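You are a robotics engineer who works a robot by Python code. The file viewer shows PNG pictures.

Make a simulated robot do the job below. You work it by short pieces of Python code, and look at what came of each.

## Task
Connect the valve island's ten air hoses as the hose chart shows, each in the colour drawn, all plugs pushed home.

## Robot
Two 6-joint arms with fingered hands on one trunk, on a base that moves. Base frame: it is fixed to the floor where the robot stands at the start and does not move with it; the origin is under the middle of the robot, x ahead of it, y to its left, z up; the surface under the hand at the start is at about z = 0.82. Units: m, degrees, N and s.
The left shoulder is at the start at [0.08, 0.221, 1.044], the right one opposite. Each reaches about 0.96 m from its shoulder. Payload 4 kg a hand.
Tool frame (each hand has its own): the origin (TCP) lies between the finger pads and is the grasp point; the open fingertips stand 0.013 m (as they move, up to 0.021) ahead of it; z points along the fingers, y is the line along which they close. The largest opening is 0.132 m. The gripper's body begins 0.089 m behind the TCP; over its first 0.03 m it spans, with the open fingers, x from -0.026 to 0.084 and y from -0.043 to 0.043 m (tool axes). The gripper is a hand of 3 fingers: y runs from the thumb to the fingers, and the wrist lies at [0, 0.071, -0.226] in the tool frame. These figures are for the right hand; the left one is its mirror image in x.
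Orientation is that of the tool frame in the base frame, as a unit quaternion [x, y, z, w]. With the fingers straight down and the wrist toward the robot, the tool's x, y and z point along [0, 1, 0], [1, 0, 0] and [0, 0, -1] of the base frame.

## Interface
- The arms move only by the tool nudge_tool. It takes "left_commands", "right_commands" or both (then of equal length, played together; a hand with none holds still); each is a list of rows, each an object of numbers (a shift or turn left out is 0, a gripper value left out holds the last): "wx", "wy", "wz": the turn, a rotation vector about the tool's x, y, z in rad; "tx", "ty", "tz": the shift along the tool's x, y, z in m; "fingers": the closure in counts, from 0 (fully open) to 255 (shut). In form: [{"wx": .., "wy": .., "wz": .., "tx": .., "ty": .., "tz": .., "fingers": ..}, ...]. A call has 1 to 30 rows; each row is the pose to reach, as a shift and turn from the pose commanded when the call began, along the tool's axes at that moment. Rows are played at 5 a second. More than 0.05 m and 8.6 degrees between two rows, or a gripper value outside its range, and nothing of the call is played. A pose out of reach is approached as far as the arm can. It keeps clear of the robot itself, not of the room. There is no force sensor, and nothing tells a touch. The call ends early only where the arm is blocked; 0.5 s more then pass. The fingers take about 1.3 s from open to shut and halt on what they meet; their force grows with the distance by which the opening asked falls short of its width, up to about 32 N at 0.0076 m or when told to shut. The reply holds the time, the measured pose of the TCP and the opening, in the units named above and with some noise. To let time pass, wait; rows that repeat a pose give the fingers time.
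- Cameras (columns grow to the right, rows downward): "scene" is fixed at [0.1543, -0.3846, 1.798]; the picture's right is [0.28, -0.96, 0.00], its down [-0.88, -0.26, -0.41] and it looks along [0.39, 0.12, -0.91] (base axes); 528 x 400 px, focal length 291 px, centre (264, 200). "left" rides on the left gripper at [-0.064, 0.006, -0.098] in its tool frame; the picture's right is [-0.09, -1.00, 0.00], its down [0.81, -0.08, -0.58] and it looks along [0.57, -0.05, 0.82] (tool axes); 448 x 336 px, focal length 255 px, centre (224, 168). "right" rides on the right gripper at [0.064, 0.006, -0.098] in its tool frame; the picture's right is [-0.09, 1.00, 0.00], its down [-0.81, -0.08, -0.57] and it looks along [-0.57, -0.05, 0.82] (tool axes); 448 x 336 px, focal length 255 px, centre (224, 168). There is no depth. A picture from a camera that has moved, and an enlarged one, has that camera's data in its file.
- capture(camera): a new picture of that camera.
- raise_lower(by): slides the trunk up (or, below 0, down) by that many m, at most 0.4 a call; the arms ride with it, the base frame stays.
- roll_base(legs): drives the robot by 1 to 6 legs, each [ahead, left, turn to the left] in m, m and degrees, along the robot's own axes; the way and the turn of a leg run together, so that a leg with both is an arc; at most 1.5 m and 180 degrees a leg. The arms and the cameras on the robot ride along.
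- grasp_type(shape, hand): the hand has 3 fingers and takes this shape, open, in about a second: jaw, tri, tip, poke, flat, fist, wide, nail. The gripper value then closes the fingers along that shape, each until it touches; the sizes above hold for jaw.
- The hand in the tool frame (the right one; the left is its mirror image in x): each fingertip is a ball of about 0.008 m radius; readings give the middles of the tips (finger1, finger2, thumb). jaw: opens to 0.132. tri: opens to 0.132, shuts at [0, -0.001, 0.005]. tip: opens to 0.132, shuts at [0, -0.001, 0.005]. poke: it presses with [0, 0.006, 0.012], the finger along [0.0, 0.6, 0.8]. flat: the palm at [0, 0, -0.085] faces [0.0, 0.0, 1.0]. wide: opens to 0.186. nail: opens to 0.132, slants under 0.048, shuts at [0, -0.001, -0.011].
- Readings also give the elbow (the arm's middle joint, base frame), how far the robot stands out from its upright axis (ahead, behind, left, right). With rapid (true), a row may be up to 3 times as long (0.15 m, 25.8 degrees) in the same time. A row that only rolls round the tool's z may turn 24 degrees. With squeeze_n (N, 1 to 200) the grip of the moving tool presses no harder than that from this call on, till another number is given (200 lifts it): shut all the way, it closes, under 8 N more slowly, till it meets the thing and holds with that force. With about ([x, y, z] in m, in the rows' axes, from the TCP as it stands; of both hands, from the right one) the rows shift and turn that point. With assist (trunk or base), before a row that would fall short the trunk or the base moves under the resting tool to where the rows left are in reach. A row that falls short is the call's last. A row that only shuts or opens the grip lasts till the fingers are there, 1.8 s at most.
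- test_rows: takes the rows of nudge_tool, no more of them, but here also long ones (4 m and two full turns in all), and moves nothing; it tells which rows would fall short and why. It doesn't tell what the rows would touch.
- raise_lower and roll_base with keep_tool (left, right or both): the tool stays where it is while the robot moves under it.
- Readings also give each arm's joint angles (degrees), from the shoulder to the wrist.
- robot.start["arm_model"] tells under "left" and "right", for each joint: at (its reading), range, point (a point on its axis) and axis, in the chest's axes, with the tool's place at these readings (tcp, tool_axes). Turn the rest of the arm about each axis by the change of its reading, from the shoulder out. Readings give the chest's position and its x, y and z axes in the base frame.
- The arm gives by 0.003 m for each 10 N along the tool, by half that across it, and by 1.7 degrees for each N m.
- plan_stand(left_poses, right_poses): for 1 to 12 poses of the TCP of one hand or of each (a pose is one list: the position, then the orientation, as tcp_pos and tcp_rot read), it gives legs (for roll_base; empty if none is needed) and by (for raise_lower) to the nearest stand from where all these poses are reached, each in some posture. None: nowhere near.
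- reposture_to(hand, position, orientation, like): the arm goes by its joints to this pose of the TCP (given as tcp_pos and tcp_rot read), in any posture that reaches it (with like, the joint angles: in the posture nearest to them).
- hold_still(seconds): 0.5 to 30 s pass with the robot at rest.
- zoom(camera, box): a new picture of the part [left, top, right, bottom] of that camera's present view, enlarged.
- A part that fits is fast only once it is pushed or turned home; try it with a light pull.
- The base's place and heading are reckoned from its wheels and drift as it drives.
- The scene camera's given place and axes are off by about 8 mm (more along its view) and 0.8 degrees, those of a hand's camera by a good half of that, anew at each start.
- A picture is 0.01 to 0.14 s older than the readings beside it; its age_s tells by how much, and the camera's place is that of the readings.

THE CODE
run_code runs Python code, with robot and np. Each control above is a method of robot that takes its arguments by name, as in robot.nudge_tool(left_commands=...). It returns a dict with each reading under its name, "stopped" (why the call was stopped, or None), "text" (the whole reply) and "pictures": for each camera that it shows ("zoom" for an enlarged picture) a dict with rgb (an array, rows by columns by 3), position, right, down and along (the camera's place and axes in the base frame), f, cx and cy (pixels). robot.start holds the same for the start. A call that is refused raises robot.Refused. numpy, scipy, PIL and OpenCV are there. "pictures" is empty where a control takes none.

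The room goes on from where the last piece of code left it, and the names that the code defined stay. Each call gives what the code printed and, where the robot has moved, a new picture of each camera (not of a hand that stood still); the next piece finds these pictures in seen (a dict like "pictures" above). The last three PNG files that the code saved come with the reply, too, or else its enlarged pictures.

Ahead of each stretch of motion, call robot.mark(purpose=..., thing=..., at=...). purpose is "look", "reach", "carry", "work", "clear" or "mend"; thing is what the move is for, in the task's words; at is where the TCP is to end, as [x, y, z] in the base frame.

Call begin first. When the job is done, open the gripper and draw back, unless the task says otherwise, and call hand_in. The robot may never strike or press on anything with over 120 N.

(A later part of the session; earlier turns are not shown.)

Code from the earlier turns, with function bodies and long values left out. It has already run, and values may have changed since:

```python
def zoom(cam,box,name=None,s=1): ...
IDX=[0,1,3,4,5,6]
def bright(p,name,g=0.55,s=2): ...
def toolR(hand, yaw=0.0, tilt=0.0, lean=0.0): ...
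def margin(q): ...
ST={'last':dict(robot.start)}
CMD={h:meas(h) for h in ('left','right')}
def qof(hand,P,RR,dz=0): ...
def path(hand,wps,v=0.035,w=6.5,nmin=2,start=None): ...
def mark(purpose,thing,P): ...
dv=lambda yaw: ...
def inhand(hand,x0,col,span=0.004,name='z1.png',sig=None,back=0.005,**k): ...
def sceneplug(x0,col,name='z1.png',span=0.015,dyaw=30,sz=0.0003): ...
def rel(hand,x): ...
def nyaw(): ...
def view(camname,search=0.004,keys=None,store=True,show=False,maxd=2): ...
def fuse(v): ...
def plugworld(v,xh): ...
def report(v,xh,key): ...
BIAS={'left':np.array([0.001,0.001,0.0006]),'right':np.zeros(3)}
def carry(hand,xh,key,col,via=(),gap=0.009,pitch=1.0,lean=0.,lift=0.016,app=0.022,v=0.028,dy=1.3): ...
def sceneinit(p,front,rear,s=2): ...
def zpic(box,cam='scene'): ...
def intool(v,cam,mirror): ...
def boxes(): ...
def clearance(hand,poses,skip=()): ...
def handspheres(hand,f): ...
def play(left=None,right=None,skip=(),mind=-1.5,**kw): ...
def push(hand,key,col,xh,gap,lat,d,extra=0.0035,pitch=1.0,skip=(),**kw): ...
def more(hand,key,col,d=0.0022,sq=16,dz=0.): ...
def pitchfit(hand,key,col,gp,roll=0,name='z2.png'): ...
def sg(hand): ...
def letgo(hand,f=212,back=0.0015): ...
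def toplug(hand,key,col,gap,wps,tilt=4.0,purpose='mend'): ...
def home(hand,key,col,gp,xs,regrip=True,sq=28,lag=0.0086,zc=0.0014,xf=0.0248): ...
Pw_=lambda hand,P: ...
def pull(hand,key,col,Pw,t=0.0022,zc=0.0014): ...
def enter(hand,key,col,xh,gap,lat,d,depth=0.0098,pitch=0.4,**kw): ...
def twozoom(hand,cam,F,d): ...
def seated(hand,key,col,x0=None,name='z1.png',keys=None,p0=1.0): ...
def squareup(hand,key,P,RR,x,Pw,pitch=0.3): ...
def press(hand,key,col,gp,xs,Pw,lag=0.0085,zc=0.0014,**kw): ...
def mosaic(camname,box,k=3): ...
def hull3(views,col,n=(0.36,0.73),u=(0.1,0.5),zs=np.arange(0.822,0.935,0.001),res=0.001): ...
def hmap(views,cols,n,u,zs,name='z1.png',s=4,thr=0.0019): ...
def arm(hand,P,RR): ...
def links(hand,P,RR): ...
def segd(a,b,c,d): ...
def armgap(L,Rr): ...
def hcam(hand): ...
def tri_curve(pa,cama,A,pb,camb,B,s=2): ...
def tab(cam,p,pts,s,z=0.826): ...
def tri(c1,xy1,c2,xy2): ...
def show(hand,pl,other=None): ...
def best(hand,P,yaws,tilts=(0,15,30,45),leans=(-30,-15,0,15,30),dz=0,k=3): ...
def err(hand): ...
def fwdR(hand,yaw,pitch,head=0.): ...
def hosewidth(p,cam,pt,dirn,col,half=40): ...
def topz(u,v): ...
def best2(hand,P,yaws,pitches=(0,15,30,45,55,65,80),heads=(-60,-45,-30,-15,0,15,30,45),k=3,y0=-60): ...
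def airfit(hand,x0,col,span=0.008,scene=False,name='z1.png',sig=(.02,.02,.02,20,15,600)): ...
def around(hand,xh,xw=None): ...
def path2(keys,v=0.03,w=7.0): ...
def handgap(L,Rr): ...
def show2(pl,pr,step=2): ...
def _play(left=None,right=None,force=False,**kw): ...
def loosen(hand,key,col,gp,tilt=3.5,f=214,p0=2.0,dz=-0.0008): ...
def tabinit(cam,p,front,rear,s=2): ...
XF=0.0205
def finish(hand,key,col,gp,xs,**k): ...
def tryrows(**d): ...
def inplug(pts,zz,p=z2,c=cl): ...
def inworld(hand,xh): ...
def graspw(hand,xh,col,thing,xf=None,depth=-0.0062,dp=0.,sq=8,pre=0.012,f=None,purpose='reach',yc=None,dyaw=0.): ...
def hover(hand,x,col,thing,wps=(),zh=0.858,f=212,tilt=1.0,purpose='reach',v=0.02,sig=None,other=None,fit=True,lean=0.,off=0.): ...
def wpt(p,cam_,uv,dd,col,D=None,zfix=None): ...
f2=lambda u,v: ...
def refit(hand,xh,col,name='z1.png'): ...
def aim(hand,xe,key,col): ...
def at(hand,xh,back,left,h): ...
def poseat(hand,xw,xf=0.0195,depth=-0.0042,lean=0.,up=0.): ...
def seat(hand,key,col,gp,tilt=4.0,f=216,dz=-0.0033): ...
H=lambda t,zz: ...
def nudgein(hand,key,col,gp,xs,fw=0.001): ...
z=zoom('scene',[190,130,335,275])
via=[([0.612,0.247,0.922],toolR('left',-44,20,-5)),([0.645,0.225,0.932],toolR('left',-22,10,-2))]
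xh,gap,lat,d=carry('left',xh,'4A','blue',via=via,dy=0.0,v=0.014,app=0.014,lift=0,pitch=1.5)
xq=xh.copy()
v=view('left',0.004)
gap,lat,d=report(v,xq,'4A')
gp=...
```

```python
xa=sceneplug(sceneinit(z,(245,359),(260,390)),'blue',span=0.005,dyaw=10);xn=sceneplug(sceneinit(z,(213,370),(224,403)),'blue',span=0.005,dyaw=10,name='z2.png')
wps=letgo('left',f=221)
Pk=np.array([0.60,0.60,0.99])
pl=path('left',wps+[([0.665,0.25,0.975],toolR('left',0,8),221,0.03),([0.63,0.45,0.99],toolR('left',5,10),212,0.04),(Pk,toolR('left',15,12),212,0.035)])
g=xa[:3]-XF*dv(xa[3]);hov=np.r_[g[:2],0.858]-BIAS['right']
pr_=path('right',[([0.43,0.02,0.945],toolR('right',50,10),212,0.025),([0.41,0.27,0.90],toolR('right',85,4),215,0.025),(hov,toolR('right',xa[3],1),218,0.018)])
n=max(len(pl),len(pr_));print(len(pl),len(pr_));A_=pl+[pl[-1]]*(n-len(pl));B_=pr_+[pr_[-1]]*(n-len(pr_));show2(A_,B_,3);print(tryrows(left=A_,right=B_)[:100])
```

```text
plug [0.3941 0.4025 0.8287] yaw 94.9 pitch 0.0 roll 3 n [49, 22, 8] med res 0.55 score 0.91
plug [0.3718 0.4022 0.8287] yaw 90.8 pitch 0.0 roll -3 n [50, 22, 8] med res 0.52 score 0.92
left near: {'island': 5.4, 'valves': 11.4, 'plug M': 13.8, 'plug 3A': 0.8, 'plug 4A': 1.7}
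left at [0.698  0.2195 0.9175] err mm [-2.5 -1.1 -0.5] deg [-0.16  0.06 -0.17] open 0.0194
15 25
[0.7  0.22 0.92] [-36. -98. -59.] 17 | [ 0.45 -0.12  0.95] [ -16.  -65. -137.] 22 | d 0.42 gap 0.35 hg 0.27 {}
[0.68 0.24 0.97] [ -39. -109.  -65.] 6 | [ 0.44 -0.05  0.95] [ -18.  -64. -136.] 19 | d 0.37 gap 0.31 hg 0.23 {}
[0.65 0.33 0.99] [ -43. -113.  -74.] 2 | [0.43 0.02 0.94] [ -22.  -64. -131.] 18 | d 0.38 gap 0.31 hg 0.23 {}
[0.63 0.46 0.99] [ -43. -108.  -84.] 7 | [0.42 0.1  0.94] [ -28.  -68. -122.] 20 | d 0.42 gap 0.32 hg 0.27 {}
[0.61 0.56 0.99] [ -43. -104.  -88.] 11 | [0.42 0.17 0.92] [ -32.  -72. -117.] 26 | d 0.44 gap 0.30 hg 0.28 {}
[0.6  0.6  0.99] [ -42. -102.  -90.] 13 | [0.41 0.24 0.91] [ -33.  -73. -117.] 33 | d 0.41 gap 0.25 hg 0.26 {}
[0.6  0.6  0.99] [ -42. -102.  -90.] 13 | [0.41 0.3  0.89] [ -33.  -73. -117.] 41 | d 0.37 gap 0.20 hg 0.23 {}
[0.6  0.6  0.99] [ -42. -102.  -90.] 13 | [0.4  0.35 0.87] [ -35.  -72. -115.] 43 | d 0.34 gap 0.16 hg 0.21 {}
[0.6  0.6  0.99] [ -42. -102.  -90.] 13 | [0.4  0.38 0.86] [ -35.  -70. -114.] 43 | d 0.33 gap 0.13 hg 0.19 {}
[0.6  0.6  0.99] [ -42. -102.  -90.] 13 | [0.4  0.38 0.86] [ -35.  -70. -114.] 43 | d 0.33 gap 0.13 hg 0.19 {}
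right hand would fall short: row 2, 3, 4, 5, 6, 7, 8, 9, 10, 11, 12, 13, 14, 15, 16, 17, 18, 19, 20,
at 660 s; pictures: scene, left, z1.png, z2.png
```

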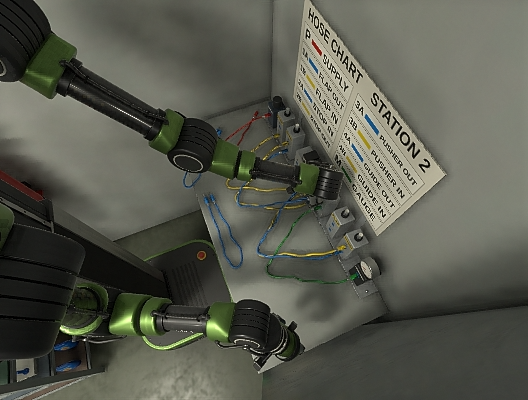

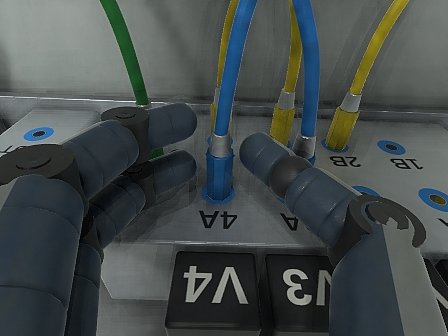

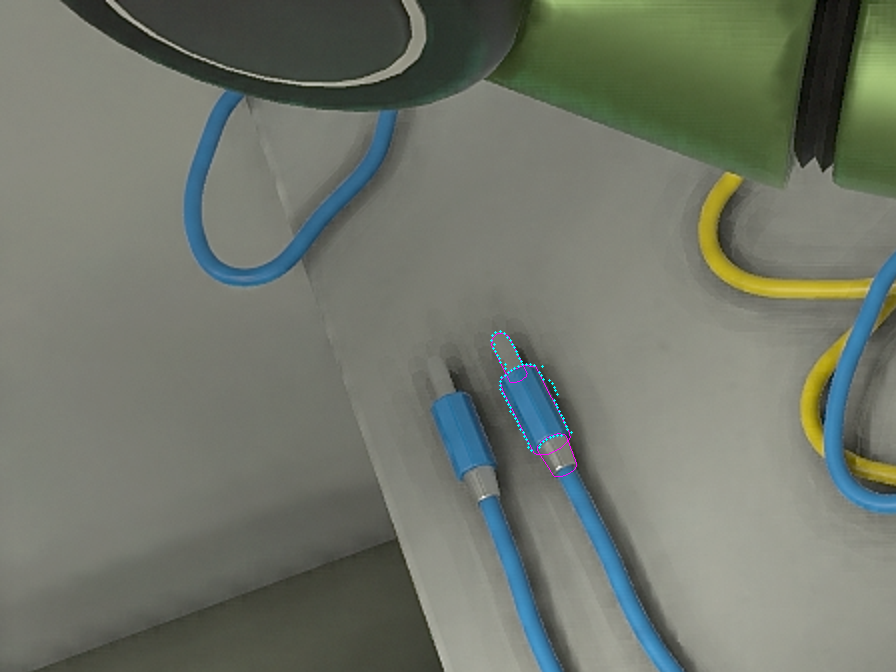

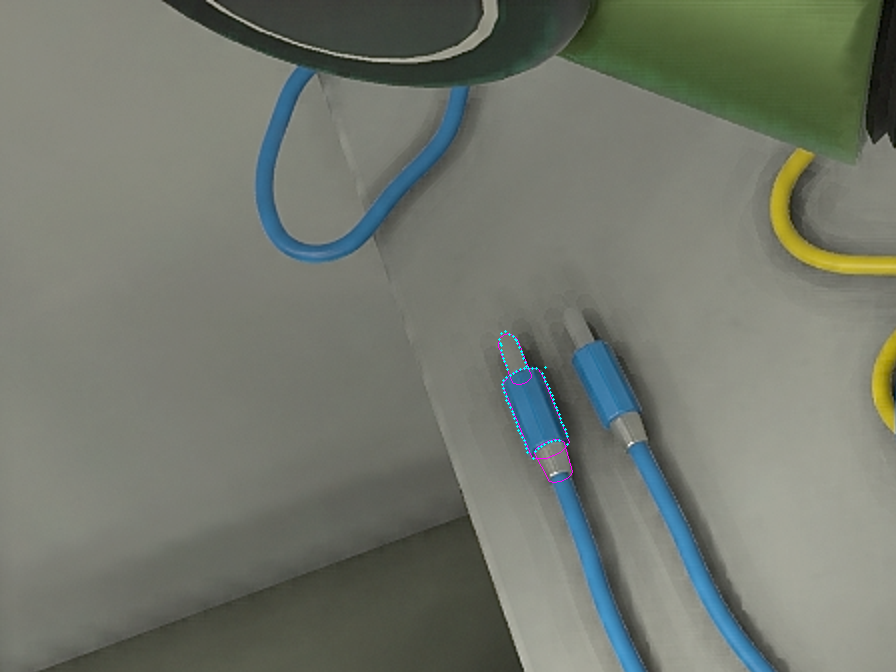

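```python
print(tryrows(right=pr_)[:900]);print([qof('right',a[0],a[1])[IDX][:3].round().tolist() for a in pr_[::3]])
for Pk,Rk in (([0.60,0.60,0.99],toolR('left',15,12)),([0.60,0.65,0.99],toolR('left',15,12,-15)),([0.62,0.64,1.0],toolR('left',40,20,0)),([0.55,0.66,1.0],toolR('left',20,20,-20)),([0.62,0.62,1.02],toolR('left',-30,10,-10))):
    print(round(margin(qof('left',np.array(Pk),Rk))),round(armgap((np.array(Pk),Rk),pr_[-1]),2),clearance('left',[(np.array(Pk),Rk,212)]),np.round(links('left',np.array(Pk),Rk),2).tolist())
print(np.round(links('right',*pr_[-1][:2]),2).tolist())
```

```text
right hand would fall short: row 2, 3, 4, 5, 6, 7, 8, 9, 10, 11, 12, 13, 14, 15, 16, 17, 18, 19, 20, 21, 22, 23, 24, 25 (row 2: the arm would meet the robot's body; short by 0.006 m and 1.0 degrees; another posture of the arm reaches the last pose; with assist the robot looks for a place from which the rows are in reach)
right fingertips at the last pose, as now bent (base frame): [[0.526, -0.062, 0.853], [0.542, -0.044, 0.854], [0.561, -0.082, 0.854]]
[[25.0, -22.0, 125.0], [13.0, -27.0, 128.0], [-3.0, -30.0, 129.0], [-23.0, -28.0, 127.0], [-39.0, -23.0, 121.0], [-50.0, -17.0, 114.0], [-57.0, -10.0, 106.0], [-62.0, -4.0, 97.0], [-64.0, 0.0, 90.0]]
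13 0.13 {} [[0.16, 0.47, 1.49], [0.24, 0.48, 1.13], [0.57, 0.52, 1.21], [0.58, 0.59, 1.09], [0.6, 0.6, 0.99]]
17 0.16 {} [[0.16, 0.47, 1.49], [0.25, 0.51, 1.13], [0.56, 0.63, 1.22], [0.57, 0.67, 1.08], [0.6, 0.65, 0.99]]
5 0.14 {} [[0.16, 0.47, 1.49], [0.27, 0.49, 1.13], [0.61, 0.54, 1.21], [0.59, 0.62, 1.09], [0.62, 0.64, 1.0]]
20 0.17 {} [[0.16, 0.47, 1.49], [0.19, 0.48, 1.12], [0.48, 0.64, 1.22], [0.51, 0.68, 1.09], [0.55, 0.66, 1.0]]
27 0.16 {} [[0.16, 0.47, 1.49], [0.26, 0.51, 1.13], [0.57, 0.61, 1.25], [0.61, 0.64, 1.12], [0.62, 0.62, 1.02]]
[[0.16, 0.03, 1.49], [0.18, 0.06, 1.12], [0.33, 0.37, 1.08], [0.4, 0.38, 0.96], [0.4, 0.38, 0.86]]
at 660 s; pictures: scene
```

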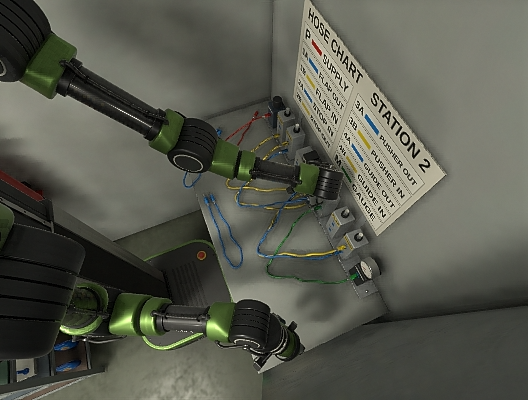

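```python
b=[]
for n_ in (0.45,0.5,0.55,0.6,0.65):
  for u in (0.62,0.66):
    for zz_ in (0.95,1.05,1.15):
      for y,t,l in ((0,10,-20),(0,20,-35),(-30,10,-20),(-30,25,-30),(-60,0,-30),(-60,20,-40),(20,20,-20)):
        P=np.array([n_,u,zz_]);RR=toolR('left',y,t,l);q=qof('left',P,RR)
        if margin(q)>10 and q[IDX][1]>-25 and not clearance('left',[(P,RR,212)]):
            L=np.array(links('left',P,RR))
            if L[:,1].max()<0.68: b.append((round(armgap((P,RR),pr_[-1]),3),P.tolist(),y,t,l,q[IDX].round().tolist()))
b.sort(reverse=True);print(*b[:8],sep='\n')
```

```text
(np.float64(0.197), [0.45, 0.66, 1.05], 20, 20, -20, [39.0, -11.0, 134.0, -15.0, -101.0, -104.0])
(np.float64(0.19), [0.45, 0.66, 0.95], 20, 20, -20, [39.0, -16.0, 121.0, -15.0, -83.0, -99.0])
(np.float64(0.186), [0.45, 0.62, 1.05], -30, 10, -20, [35.0, -4.0, 129.0, -2.0, -103.0, -150.0])
(np.float64(0.185), [0.5, 0.66, 1.05], 20, 20, -20, [33.0, -5.0, 128.0, -17.0, -102.0, -99.0])
(np.float64(0.184), [0.45, 0.62, 0.95], 20, 20, -20, [31.0, -20.0, 124.0, -18.0, -84.0, -92.0])
(np.float64(0.183), [0.5, 0.62, 1.05], 20, 20, -20, [26.0, -8.0, 131.0, -20.0, -104.0, -94.0])
(np.float64(0.183), [0.45, 0.62, 0.95], 0, 10, -20, [33.0, -13.0, 119.0, -13.0, -89.0, -119.0])
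(np.float64(0.183), [0.45, 0.62, 0.95], -30, 10, -20, [35.0, -10.0, 117.0, -2.0, -86.0, -149.0])
at 660 s; pictures: none, as the robot has not moved
```

```python
Pk=np.array([0.47,0.65,0.99]);Rk=toolR('left',18,20,-20)
pl=path('left',wps+[([0.665,0.25,0.97],toolR('left',0,10),221,0.03),([0.60,0.47,0.985],toolR('left',5,15,-8),212,0.04),(Pk,Rk,212,0.035)])
pr_=path('right',[([0.52,-0.06,0.96],toolR('right',38,10),212,0.022),([0.52,0.10,0.955],toolR('right',60,8),212,0.025),([0.44,0.29,0.905],toolR('right',86,4),215,0.025),(hov,toolR('right',xa[3],1),220,0.018)])
n=max(len(pl),len(pr_));A_=pl+[pl[-1]]*(n-len(pl));B_=pr_+[pr_[-1]]*(n-len(pr_));show2(A_,B_,4);t=tryrows(left=A_,right=B_);print(t[:400])
if t.startswith('every'):
    mark('reach','blue hose plug for FLAP OUT',hov);r=play(left=pl,right=pr_)
    xh=inhand('right',rel('right',xa),'blue',span=0.006,sig=[.02,.02,.002,20,1,600],back=0.008);print(inworld('right',xh))
    xhn=inhand('right',rel('right',xn),'blue',span=0.006,sig=[.02,.02,.002,20,1,600],back=0.008,name='z2.png')
```

```text
[0.7  0.22 0.92] [-36. -98. -59.] 17 | [ 0.46 -0.12  0.96] [ -17.  -66. -137.] 23 | d 0.42 gap 0.35 hg 0.26 {}
[0.66 0.26 0.97] [ -41. -111.  -65.] 4 | [ 0.52 -0.06  0.96] [ -20.  -70. -135.] 27 | d 0.35 gap 0.28 hg 0.17 {}
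[0.62 0.41 0.98] [ -38. -107.  -78.] 8 | [0.52 0.03 0.96] [ -22.  -72. -133.] 27 | d 0.39 gap 0.33 hg 0.22 {}
[0.56 0.54 0.99] [-29. -98. -87.] 17 | [0.52 0.14 0.95] [ -25.  -73. -130.] 30 | d 0.41 gap 0.36 hg 0.26 {}
[0.48 0.64 0.99] [-17. -91. -98.] 22 | [0.47 0.23 0.93] [ -29.  -73. -124.] 34 | d 0.42 gap 0.33 hg 0.29 {}
[0.47 0.65 0.99] [ -16.  -90. -100.] 22 | [0.43 0.31 0.9 ] [ -32.  -72. -120.] 42 | d 0.36 gap 0.26 hg 0.24 {}
[0.47 0.65 0.99] [ -16.  -90. -100.] 22 | [0.4  0.37 0.87] [ -35.  -71. -115.] 44 | d 0.31 gap 0.20 hg 0.19 {}
[0.47 0.65 0.99] [ -16.  -90. -100.] 22 | [0.4  0.38 0.86] [ -35.  -70. -114.] 43 | d 0.31 gap 0.19 hg 0.19 {}
every row is in reach
left fingertips at the last pose, as now bent (base frame): [[0.782, 0.033, 0.989], [0.803, 0.024, 0.996], [0.811, 0.058, 0.981]]
right fingertips at the last pose, as now bent (base frame): [[0.526, -0.062, 0.853], [0.542, -0.044, 0.854], [0.561, -0.082, 0.854]]
left near: {'island': 5.7, 'valves': 11.7, 'plug 3A': 2.8, 'plug 4A': 1.7}
left at [0.471  0.6521 0.9909] err mm [1.  2.1 0.9] deg [ 0.11  0.04 -0.39] open 0.0212
right at [0.396  0.3842 0.8581] err mm [-1.8  2.1  0.9] deg [ 0.08  0.3  -0.07] open 0.0195
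plug [ 0.0163  0.0004 -0.0285] yaw 0.4 pitch 0.5 roll -16 n [133, 47, 24] med res 0.21 score 0.9
[  0.3941   0.4009   0.8299  95.2074   1.6312 -15.8899]
plug [ 0.0185  0.0227 -0.0297] yaw -1.7 pitch -1.2 roll 21 n [21, 13, 0] med res 0.45 score 0.12
at 667 s; pictures: scene, right, left, z1.png, z2.png
```

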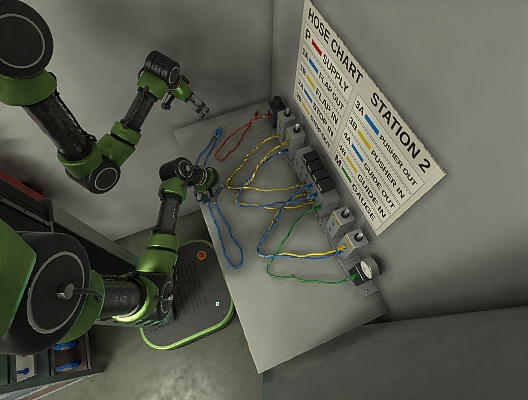

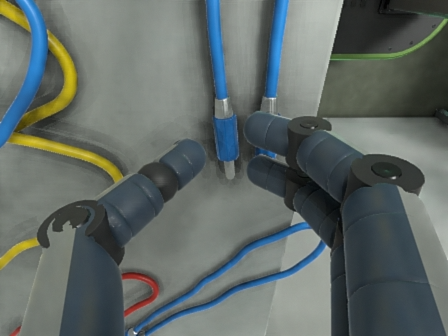

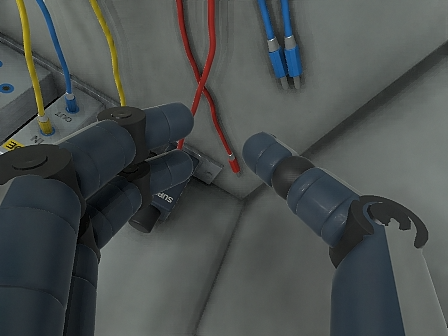

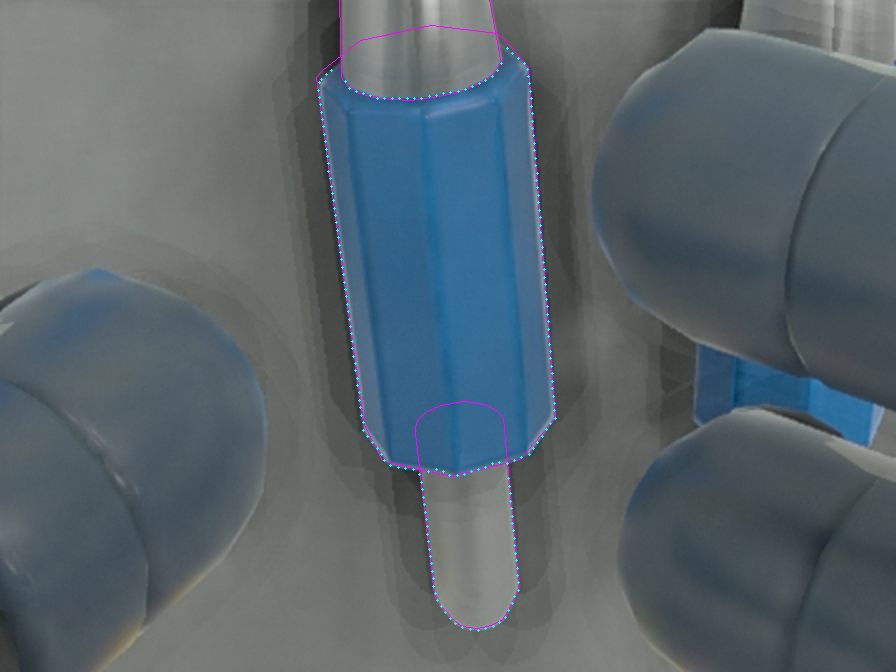

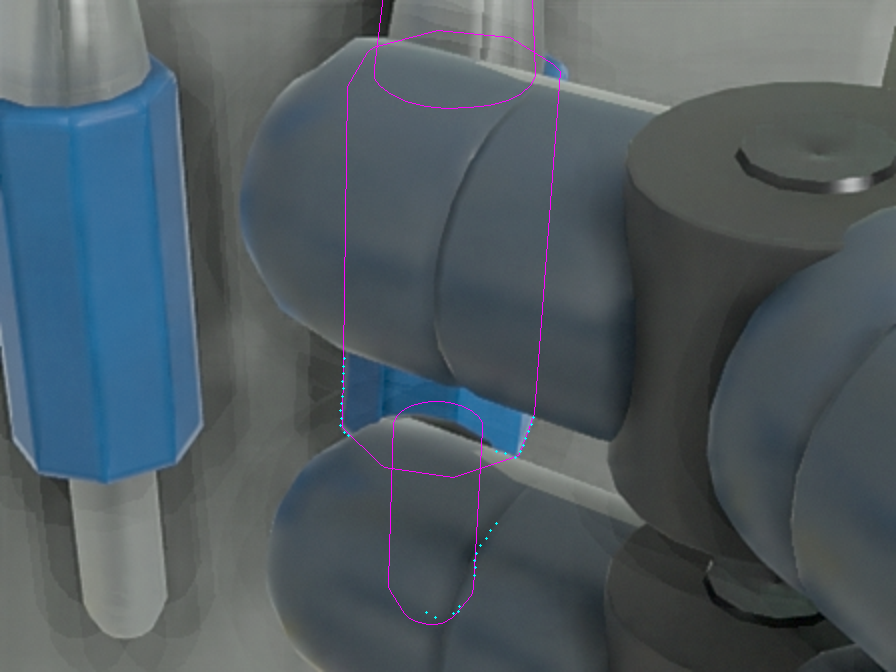

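```python
yf=np.mean([t[1] for t in ST['last']['right_fingertips'][:2]]);print(yf)
K=[(0.0215,0.011-yf,0.021,220,0.01),(0.0215,0.0108-yf,0.0145,220,0.005),(0.0215,0.008-yf,0.0105,220,0.004),(0.0215,0.0045-yf,0.0066,220,0.004),(0.0215,0.004-yf,0.0046,220,0.004)]
wps=[(*at('right',xh,b,l,h),f,v) for b,l,h,f,v in K]
mark('reach','blue hose plug for FLAP OUT',wps[-1][0])
r=play(right=path('right',wps)+[(wps[-1][0],wps[-1][1],255)]*2,squeeze_n=8);print(r['right_fingertips'])
xh=inhand('right',[0.0215,-0.0007,-0.0065,-2,0,0],'blue',span=0.005,dyaw=10,sig=[.01,.01,.001,10,1,600]);xh=refit('right',xh,'blue')
```

```text
0.01695
right at [0.4104 0.3804 0.8348] err mm [-0.5  2.   1.6] deg [-0.11  0.48 -0.12] open 0.0076
[[0.012, 0.0124, 0.005], [-0.0121, 0.0135, 0.0052], [0.0006, -0.0112, 0.0046]]
plug [ 0.0212 -0.0001 -0.0052] yaw -4.6 pitch 1.4 roll -20 n [71, 40, 10] med res 0.45 score 0.79
plug [ 0.0217 -0.0002 -0.0057] yaw -4.1 pitch 2.5 roll -21 n [83, 43, 21] med res 0.31 score None
at 670 s; pictures: scene, right, z1.png
```

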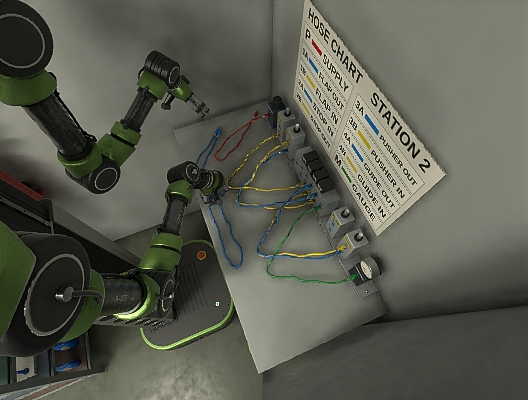

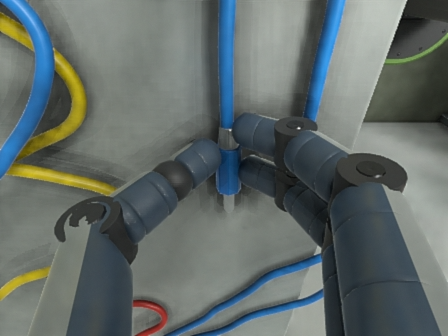

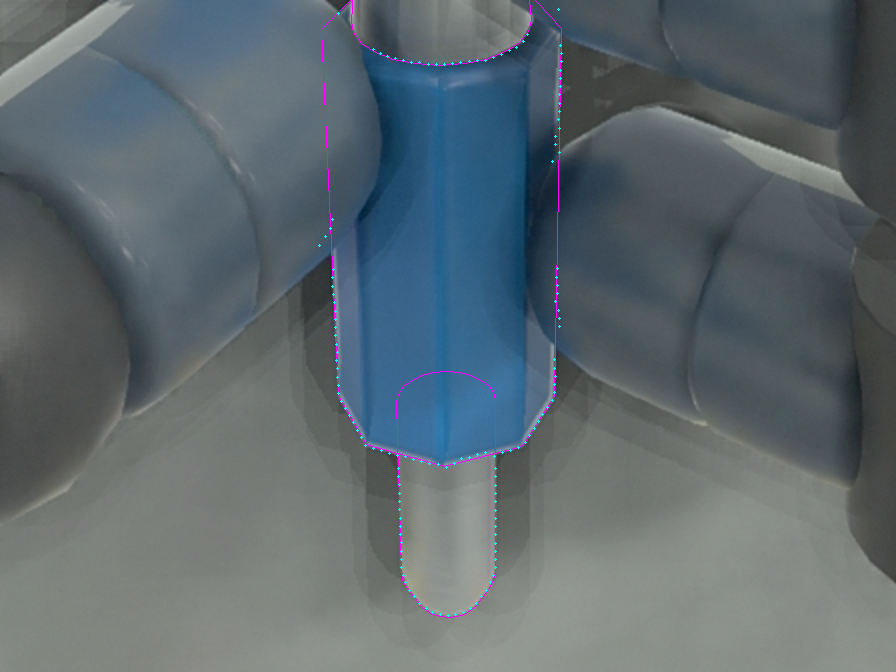

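```python
via=[([0.432,0.372,0.877],toolR('right',85,15)),([0.507,0.337,0.917],toolR('right',65,25)),([0.587,0.262,0.937],toolR('right',42,27)),([0.637,0.17,0.936],toolR('right',19,24)),([0.654,0.112,0.905],toolR('right',6,13))]
print([round(margin(qof('right',np.array(a),b))) for a,b in via])
xh,gap,lat,d=carry('right',xh,'FLAP OUT','blue',via=via,dy=0.0,v=0.024,app=0.014,lift=0.010,pitch=3.0)
z=zoom('scene',[190,160,345,300]);bright(z,'z2.png',0.7,2)
```

```text
[49, 45, 42, 32, 23]
right near: {'FLAP': 12.7}
right at [0.6762 0.1003 0.8721] err mm [-2.4 -1.6  0.2] deg [0.16 0.22 0.02] open 0.0077
[[0.012, 0.0124, 0.005], [-0.0121, 0.0135, 0.0052], [0.0006, -0.0112, 0.0046]]
plug [ 0.0219 -0.0003 -0.006 ] yaw -4.4 pitch 3.2 roll -19 n [82, 44, 22] med res 0.48 score None
right {'FLAP IN': [-0.51, -0.4, 8.579, 120], 'FLAP OUT': [-0.28, -0.68, 8.547, 112]}
FLAP OUT tip gap 10.1 mm, off u -1.11 z 0.70, yaw -0.3 pitch 3.5; body gap 25.8 | hand-cmd [-3.2 -0.8  1. ]
at 676 s; pictures: scene, right, z1.png, z2.png
```

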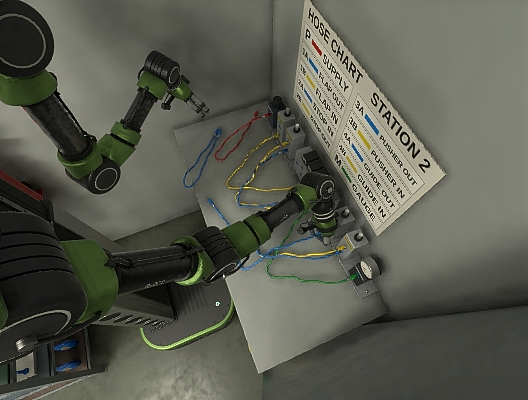

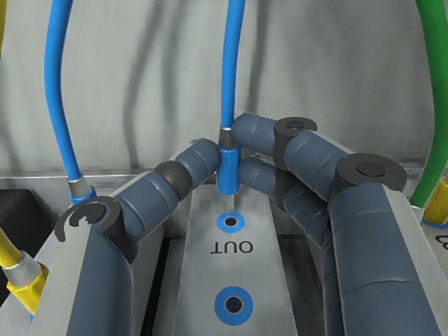

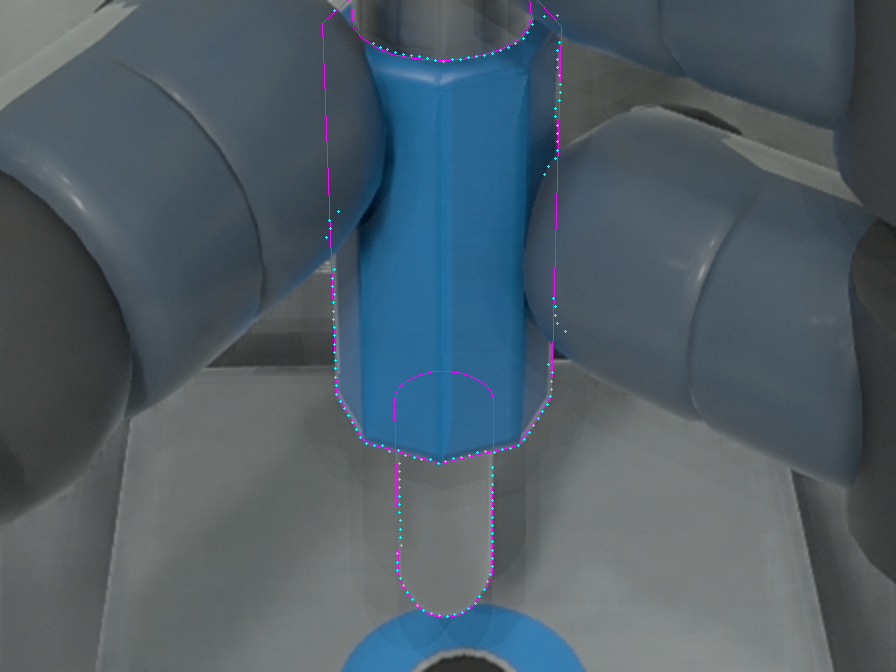

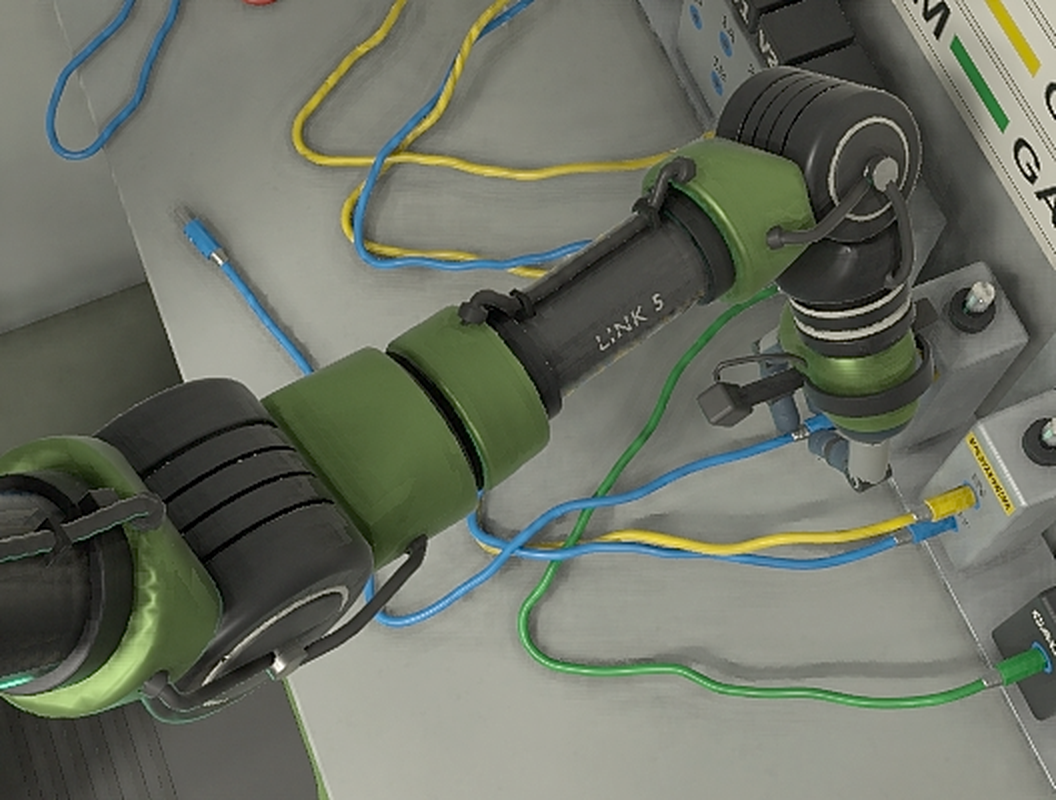

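```python
def plugin(hand,key,col,xh,gap,lat,d,pitch=1.0,tilt=3.8,f=216,zb=0.0003):
    gp,xs,Pw=enter(hand,key,col,xh,gap,lat-[0,0,zb],d,pitch=pitch)
    if 0.0085<=gp<0.0125: gp,xs,Pw=nudgein(hand,key,col,gp,xs,0.0012)
    if gp<0.0085: gp,xs,Pw=seat(hand,key,col,gp,tilt=tilt,dz=-0.003,f=f)
    return gp,xs,Pw
gp,xs,Pw=plugin('right','FLAP OUT','blue',xh,gap,lat,d)
```

```text
right near: {'FLAP': -3.9, 'PUSHER': 12.3, 'island': 13.6}
Traceback (most recent call last):
  File "code293", line 7, in <module>
    gp,xs,Pw=plugin('right','FLAP OUT','blue',xh,gap,lat,d)
             ~~~~~~^^^^^^^^^^^^^^^^^^^^^^^^^^^^^^^^^^^^^^^^
  File "code293", line 3, in plugin
    gp,xs,Pw=enter(hand,key,col,xh,gap,lat-[0,0,zb],d,pitch=pitch)
             ~~~~~^^^^^^^^^^^^^^^^^^^^^^^^^^^^^^^^^^^^^^^^^^^^^^^^
  File "code77", line 7, in enter
    r=play(**{hand:pl},mind=-3,**kw);print(r[hand+'_fingertips'])
  File "code56", line 11, in play
    if c and min(c.values())<mind: raise Exception('too near')
                                   ^^^^^^^^^^^^^^^^^^^^^^^^^^^
Exception: too near
at 676 s; pictures: none, as the robot has not moved
```

```python
gp,xs,Pw=plugin('right','FLAP OUT','blue',xh,gap,lat,d,pitch=2.6)
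```

```text
right near: {'FLAP': -1.3, 'PUSHER': 13.6, 'island': 14.6}
right at [0.6917 0.102  0.8724] err mm [-6.9 -0.5  0.4] deg [-0.26  0.43 -0.31] open 0.0077
[[0.012, 0.0124, 0.005], [-0.0121, 0.0135, 0.0052], [0.001, -0.0102, 0.0033]]
FLAP OUT body gap 9.9 mm off [ 0.6 -1.1] yaw -1.7 pitch 7.4 nfer 19 ring (8.474, 68) | in hand [20.8 -0.7 -5.8] [-5.8  8.3] hand-socket [-30.6   0.1   5. ] hand-cmd [-6.1  0.3  0.2]
right near: {'FLAP': -0.6, 'PUSHER': 12.0, 'island': 14.6}
right at [0.6958 0.1023 0.8758] err mm [-4.   0.8 -0. ] deg [-0.1   0.12 -0.21] open 0.0057
FLAP OUT body gap -2.0 mm off [-0.7 -0. ] yaw -1.2 pitch 1.1 nfer 0 ring (8.473, 68) | in hand [29.5 -2.1 -9.3] [-5.4  1.6] hand-socket [-27.5  -0.3   9.6] hand-cmd [-4.2  0.9  1. ]
right near: {'FLAP': -0.6, 'PUSHER': 11.0, 'island': 12.5}
right at [0.7006 0.1032 0.8679] err mm [-1.4  0.2 -0.1] deg [-0.07  0.11 -0.09] open 0.0199
FLAP OUT body gap 10.0 mm off [ 0.6 -0.8] yaw -1.7 pitch 4.9 nfer 21 ring (8.471, 68) | in hand [12.9 -1.1 -3.2] [-4.1  1.2] hand-socket [-23.1   1.3   1.6] hand-cmd [-1.9  1.   0.8]
CHECK
at 680 s; pictures: scene, right, z1.png
```

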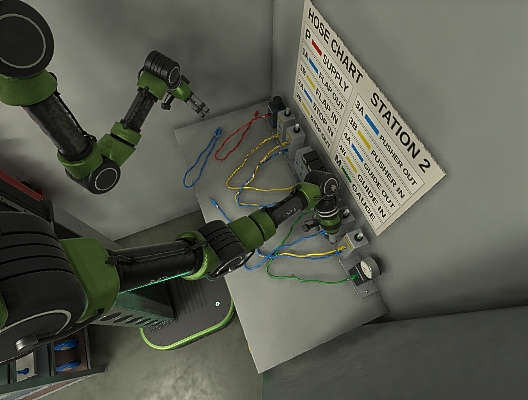

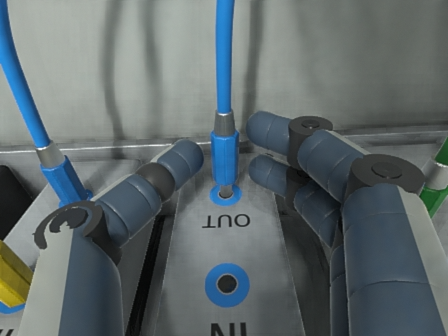

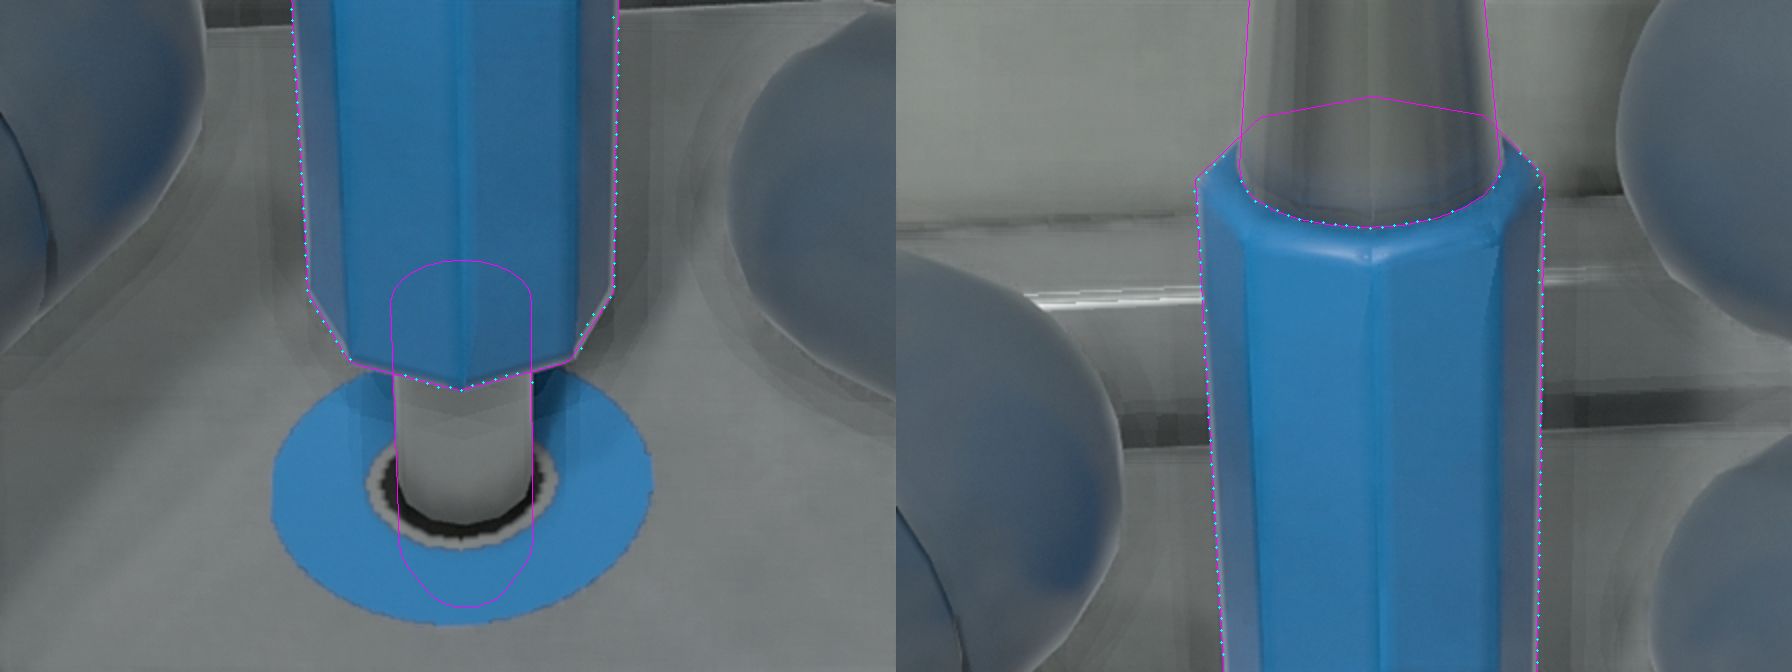

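```python
P0,R0=CMD['right'];P1=P0+dv(nyaw())*-0.0118+[0,0,-0.0003]
mark('mend','blue hose plug into FLAP OUT',P1);play(right=[((P0+P1)/2,R0,216),(P1,R0,216)],skip=['plug FLAP OUT'],mind=-4)
gp,xs,Pw=seated('right','FLAP OUT','blue',p0=3.0)
if 0.008<gp<0.0115 and 0.022<xs[0]<0.028: gp,xs,Pw=finish('right','FLAP OUT','blue',gp,xs,sq=26)
```

```text
right near: {'FLAP': 6.9}
right at [0.6895 0.1025 0.8674] err mm [-0.7 -0.6 -0.3] deg [-0.03  0.01  0.07] open 0.0199
FLAP OUT body gap 9.8 mm off [ 0.6 -0.8] yaw -1.6 pitch 5.0 nfer 24 ring (8.454, 68) | in hand [24.2 -1.1 -3.2] [-4.2  1.3] hand-socket [-34.2   0.9   0.8] hand-cmd [-1.3  0.4  0.4]
at home: {'FLAP': 3.5, 'island': 14.8}
right near: {'FLAP': -5.4, 'PUSHER': 10.2, 'island': 10.0}
right at [0.6987 0.1023 0.8688] err mm [-9.8 -1.  -3.6] deg [-0.12  0.98 -0.09] open 0.0059
[[0.012, 0.0089, 0.0045], [-0.0117, 0.0111, 0.0055], [0.0002, -0.0121, 0.0043]]
FLAP OUT body gap -0.6 mm off [0.  0.1] yaw 0.3 pitch 0.3 nfer 24 ring (8.481, 68) | in hand [24.5 -1.2 -3.9] [-2.2 -2.5] hand-socket [-24.    0.5   2.8] hand-cmd [-9.4 -0.2 -2.4]
right near: {'FLAP': -4.2, 'PUSHER': 11.1, 'island': 10.5}
right at [0.6977 0.1045 0.869 ] err mm [-0.1  1.1 -2. ] deg [-0.08  0.11  0.07] open 0.0058
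FLAP OUT body gap -0.7 mm off [0.  0.1] yaw -0.0 pitch -0.2 nfer 24 ring (8.472, 68) | in hand [25.5 -1.3 -4.7] [-2.5 -3.8] hand-socket [-25.1   0.5   3.2] hand-cmd [ 0.1 -0.2 -0.6]
DONE FLAP OUT
at 686 s; pictures: scene, right, z1.png, z2.png
```

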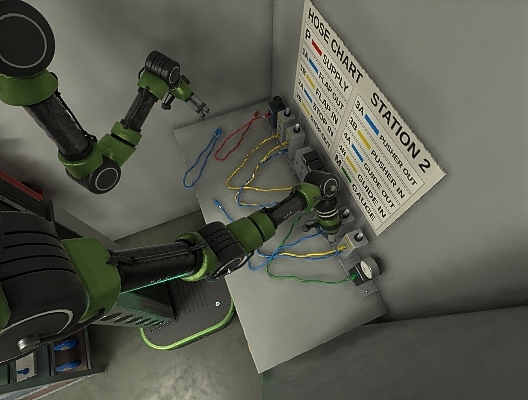

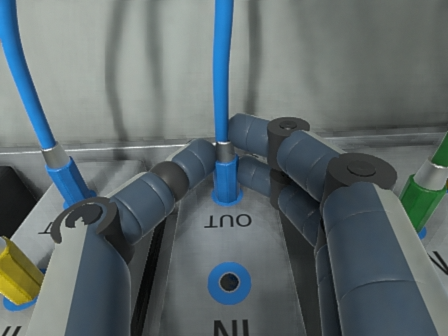

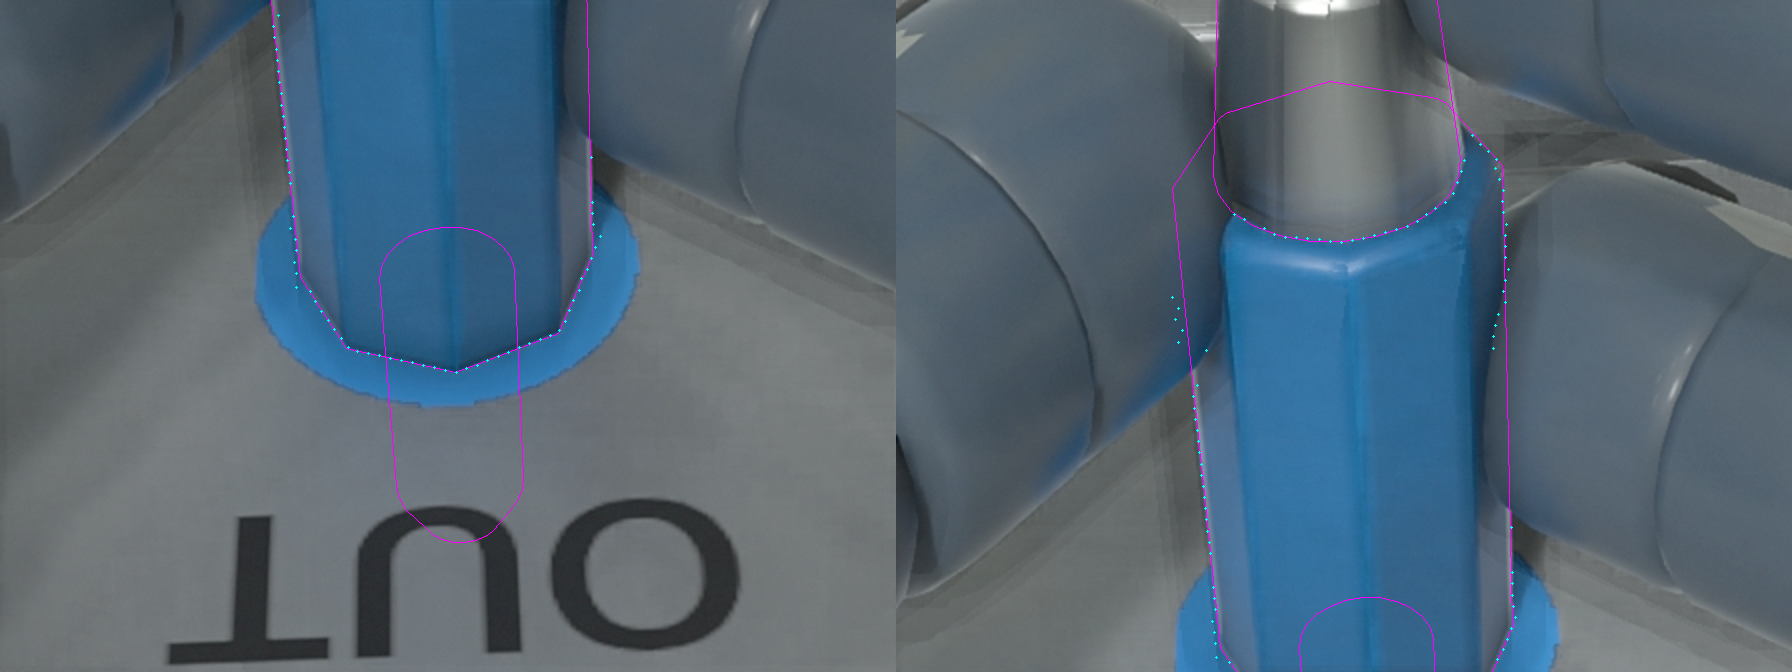

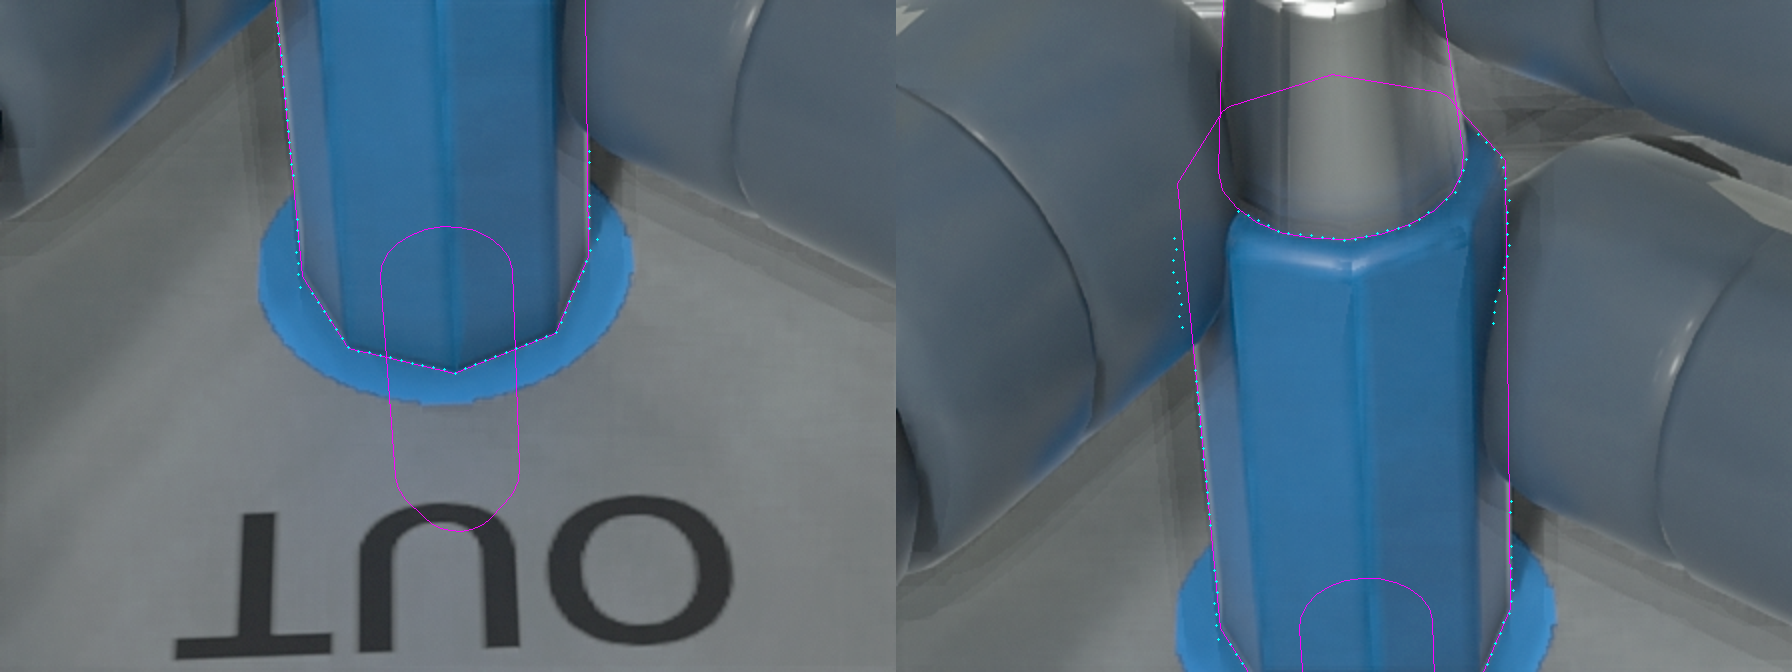

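```python
print(r['text'])
bright(robot.start['pictures']['scene'],'z1.png',0.6,2)
z=zoom('scene',[0,170,300,400]);bright(z,'z2.png',0.55,2)
print({k:v for k,v in robot.start.items() if k not in('pictures','arm_model','text')})
```

```text
clock: 670.1
left_tcp_pos: [0.803, 0.0442, 0.9909]
left_tcp_rot: [0.938, -0.25, 0.115, 0.212]
left_gripper_width: 0.0212
left_shape: jaw
left_fingertips: [[-0.0125, 0.0192, 0.0048], [0.0122, 0.0188, 0.0058], [0.0007, -0.0211, 0.0041]]
left_joint angles: [35.2, -13.4, 0.0, 125.8, -15.4, -90.5, -100.0]
left_elbow: [0.4222, 0.1833, 1.1192]
right_tcp_pos: [0.5539, -0.0795, 0.8348]
right_tcp_rot: [-0.376, 0.927, 0.007, 0.006]
right_gripper_width: 0.0076
right_shape: jaw
right_fingertips: [[0.012, 0.0124, 0.005], [-0.0121, 0.0135, 0.0052], [0.0006, -0.0112, 0.0046]]
right_joint angles: [-62.4, 1.0, 0.0, 85.7, -35.2, -66.2, -114.2]
right_elbow: [0.1699, -0.0941, 1.1161]
right joints allow a turn about the tool's z of: [90.0, -40.0]
trunk travel left (down, up): [-0.746, 0.094]
robot x, y, heading: [0.2494, 0.0964, -51.4]
stands out: [0.416, 0.29, 0.477, 0.316]
chest position: [0.2479, 0.0949, 1.4923]
chest axes: [[0.6243, -0.7812, -0.001], [0.7812, 0.6243, -0.0009], [0.0013, -0.0003, 1.0]]
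{'stopped': None, 'clock': 0.0, 'left_tcp_pos': [0.7081, 0.0602, 0.4988], 'left_tcp_rot': [0.685, 0.685, 0.126, 0.212], 'left_gripper_width': 0.1318, 'left_shape': 'jaw', 'left_fingertips': [[-0.0118, 0.0733, 0.0052], [0.0123, 0.0734, 0.0053], [0.0001, -0.0748, 0.0041]], 'left_joint angles': [-12.7, 36.9, 0.0, 53.6, 9.0, -101.0, 11.2], 'left_elbow': [0.3279, 0.1632, 0.7673], 'right_tcp_pos': [0.2489, -0.2323, 1.0987], 'right_tcp_rot': [0.707, 0.707, 0.0, 0.0], 'right_gripper_width': 0.1319, 'right_shape': 'jaw', 'right_fingertips': [[0.0115, 0.074, 0.0048], [-0.013, 0.0736, 0.0054], [0.0001, -0.075, 0.0039]], 'right_joint angles': [2.7, 79.1, 0.0, 131.1, 1.8, 110.0, -1.4], 'right_elbow': [0.4575, -0.2395, 1.009], 'trunk travel left (down, up)': [-0.296, 0.544], 'robot x, y, heading': [0.0032, -0.003, -0.0], 'stands out': [0.787, 0.29, 0.306, 0.296], 'chest position': [0.0041, 0.0003, 1.0443], 'chest axes': [[1.0, 0.0, -0.0033], [0.0, 1.0, 0.0004], [0.0033, -0.0004, 1.0]]}
at 686 s; pictures: z1.png, z2.png
```

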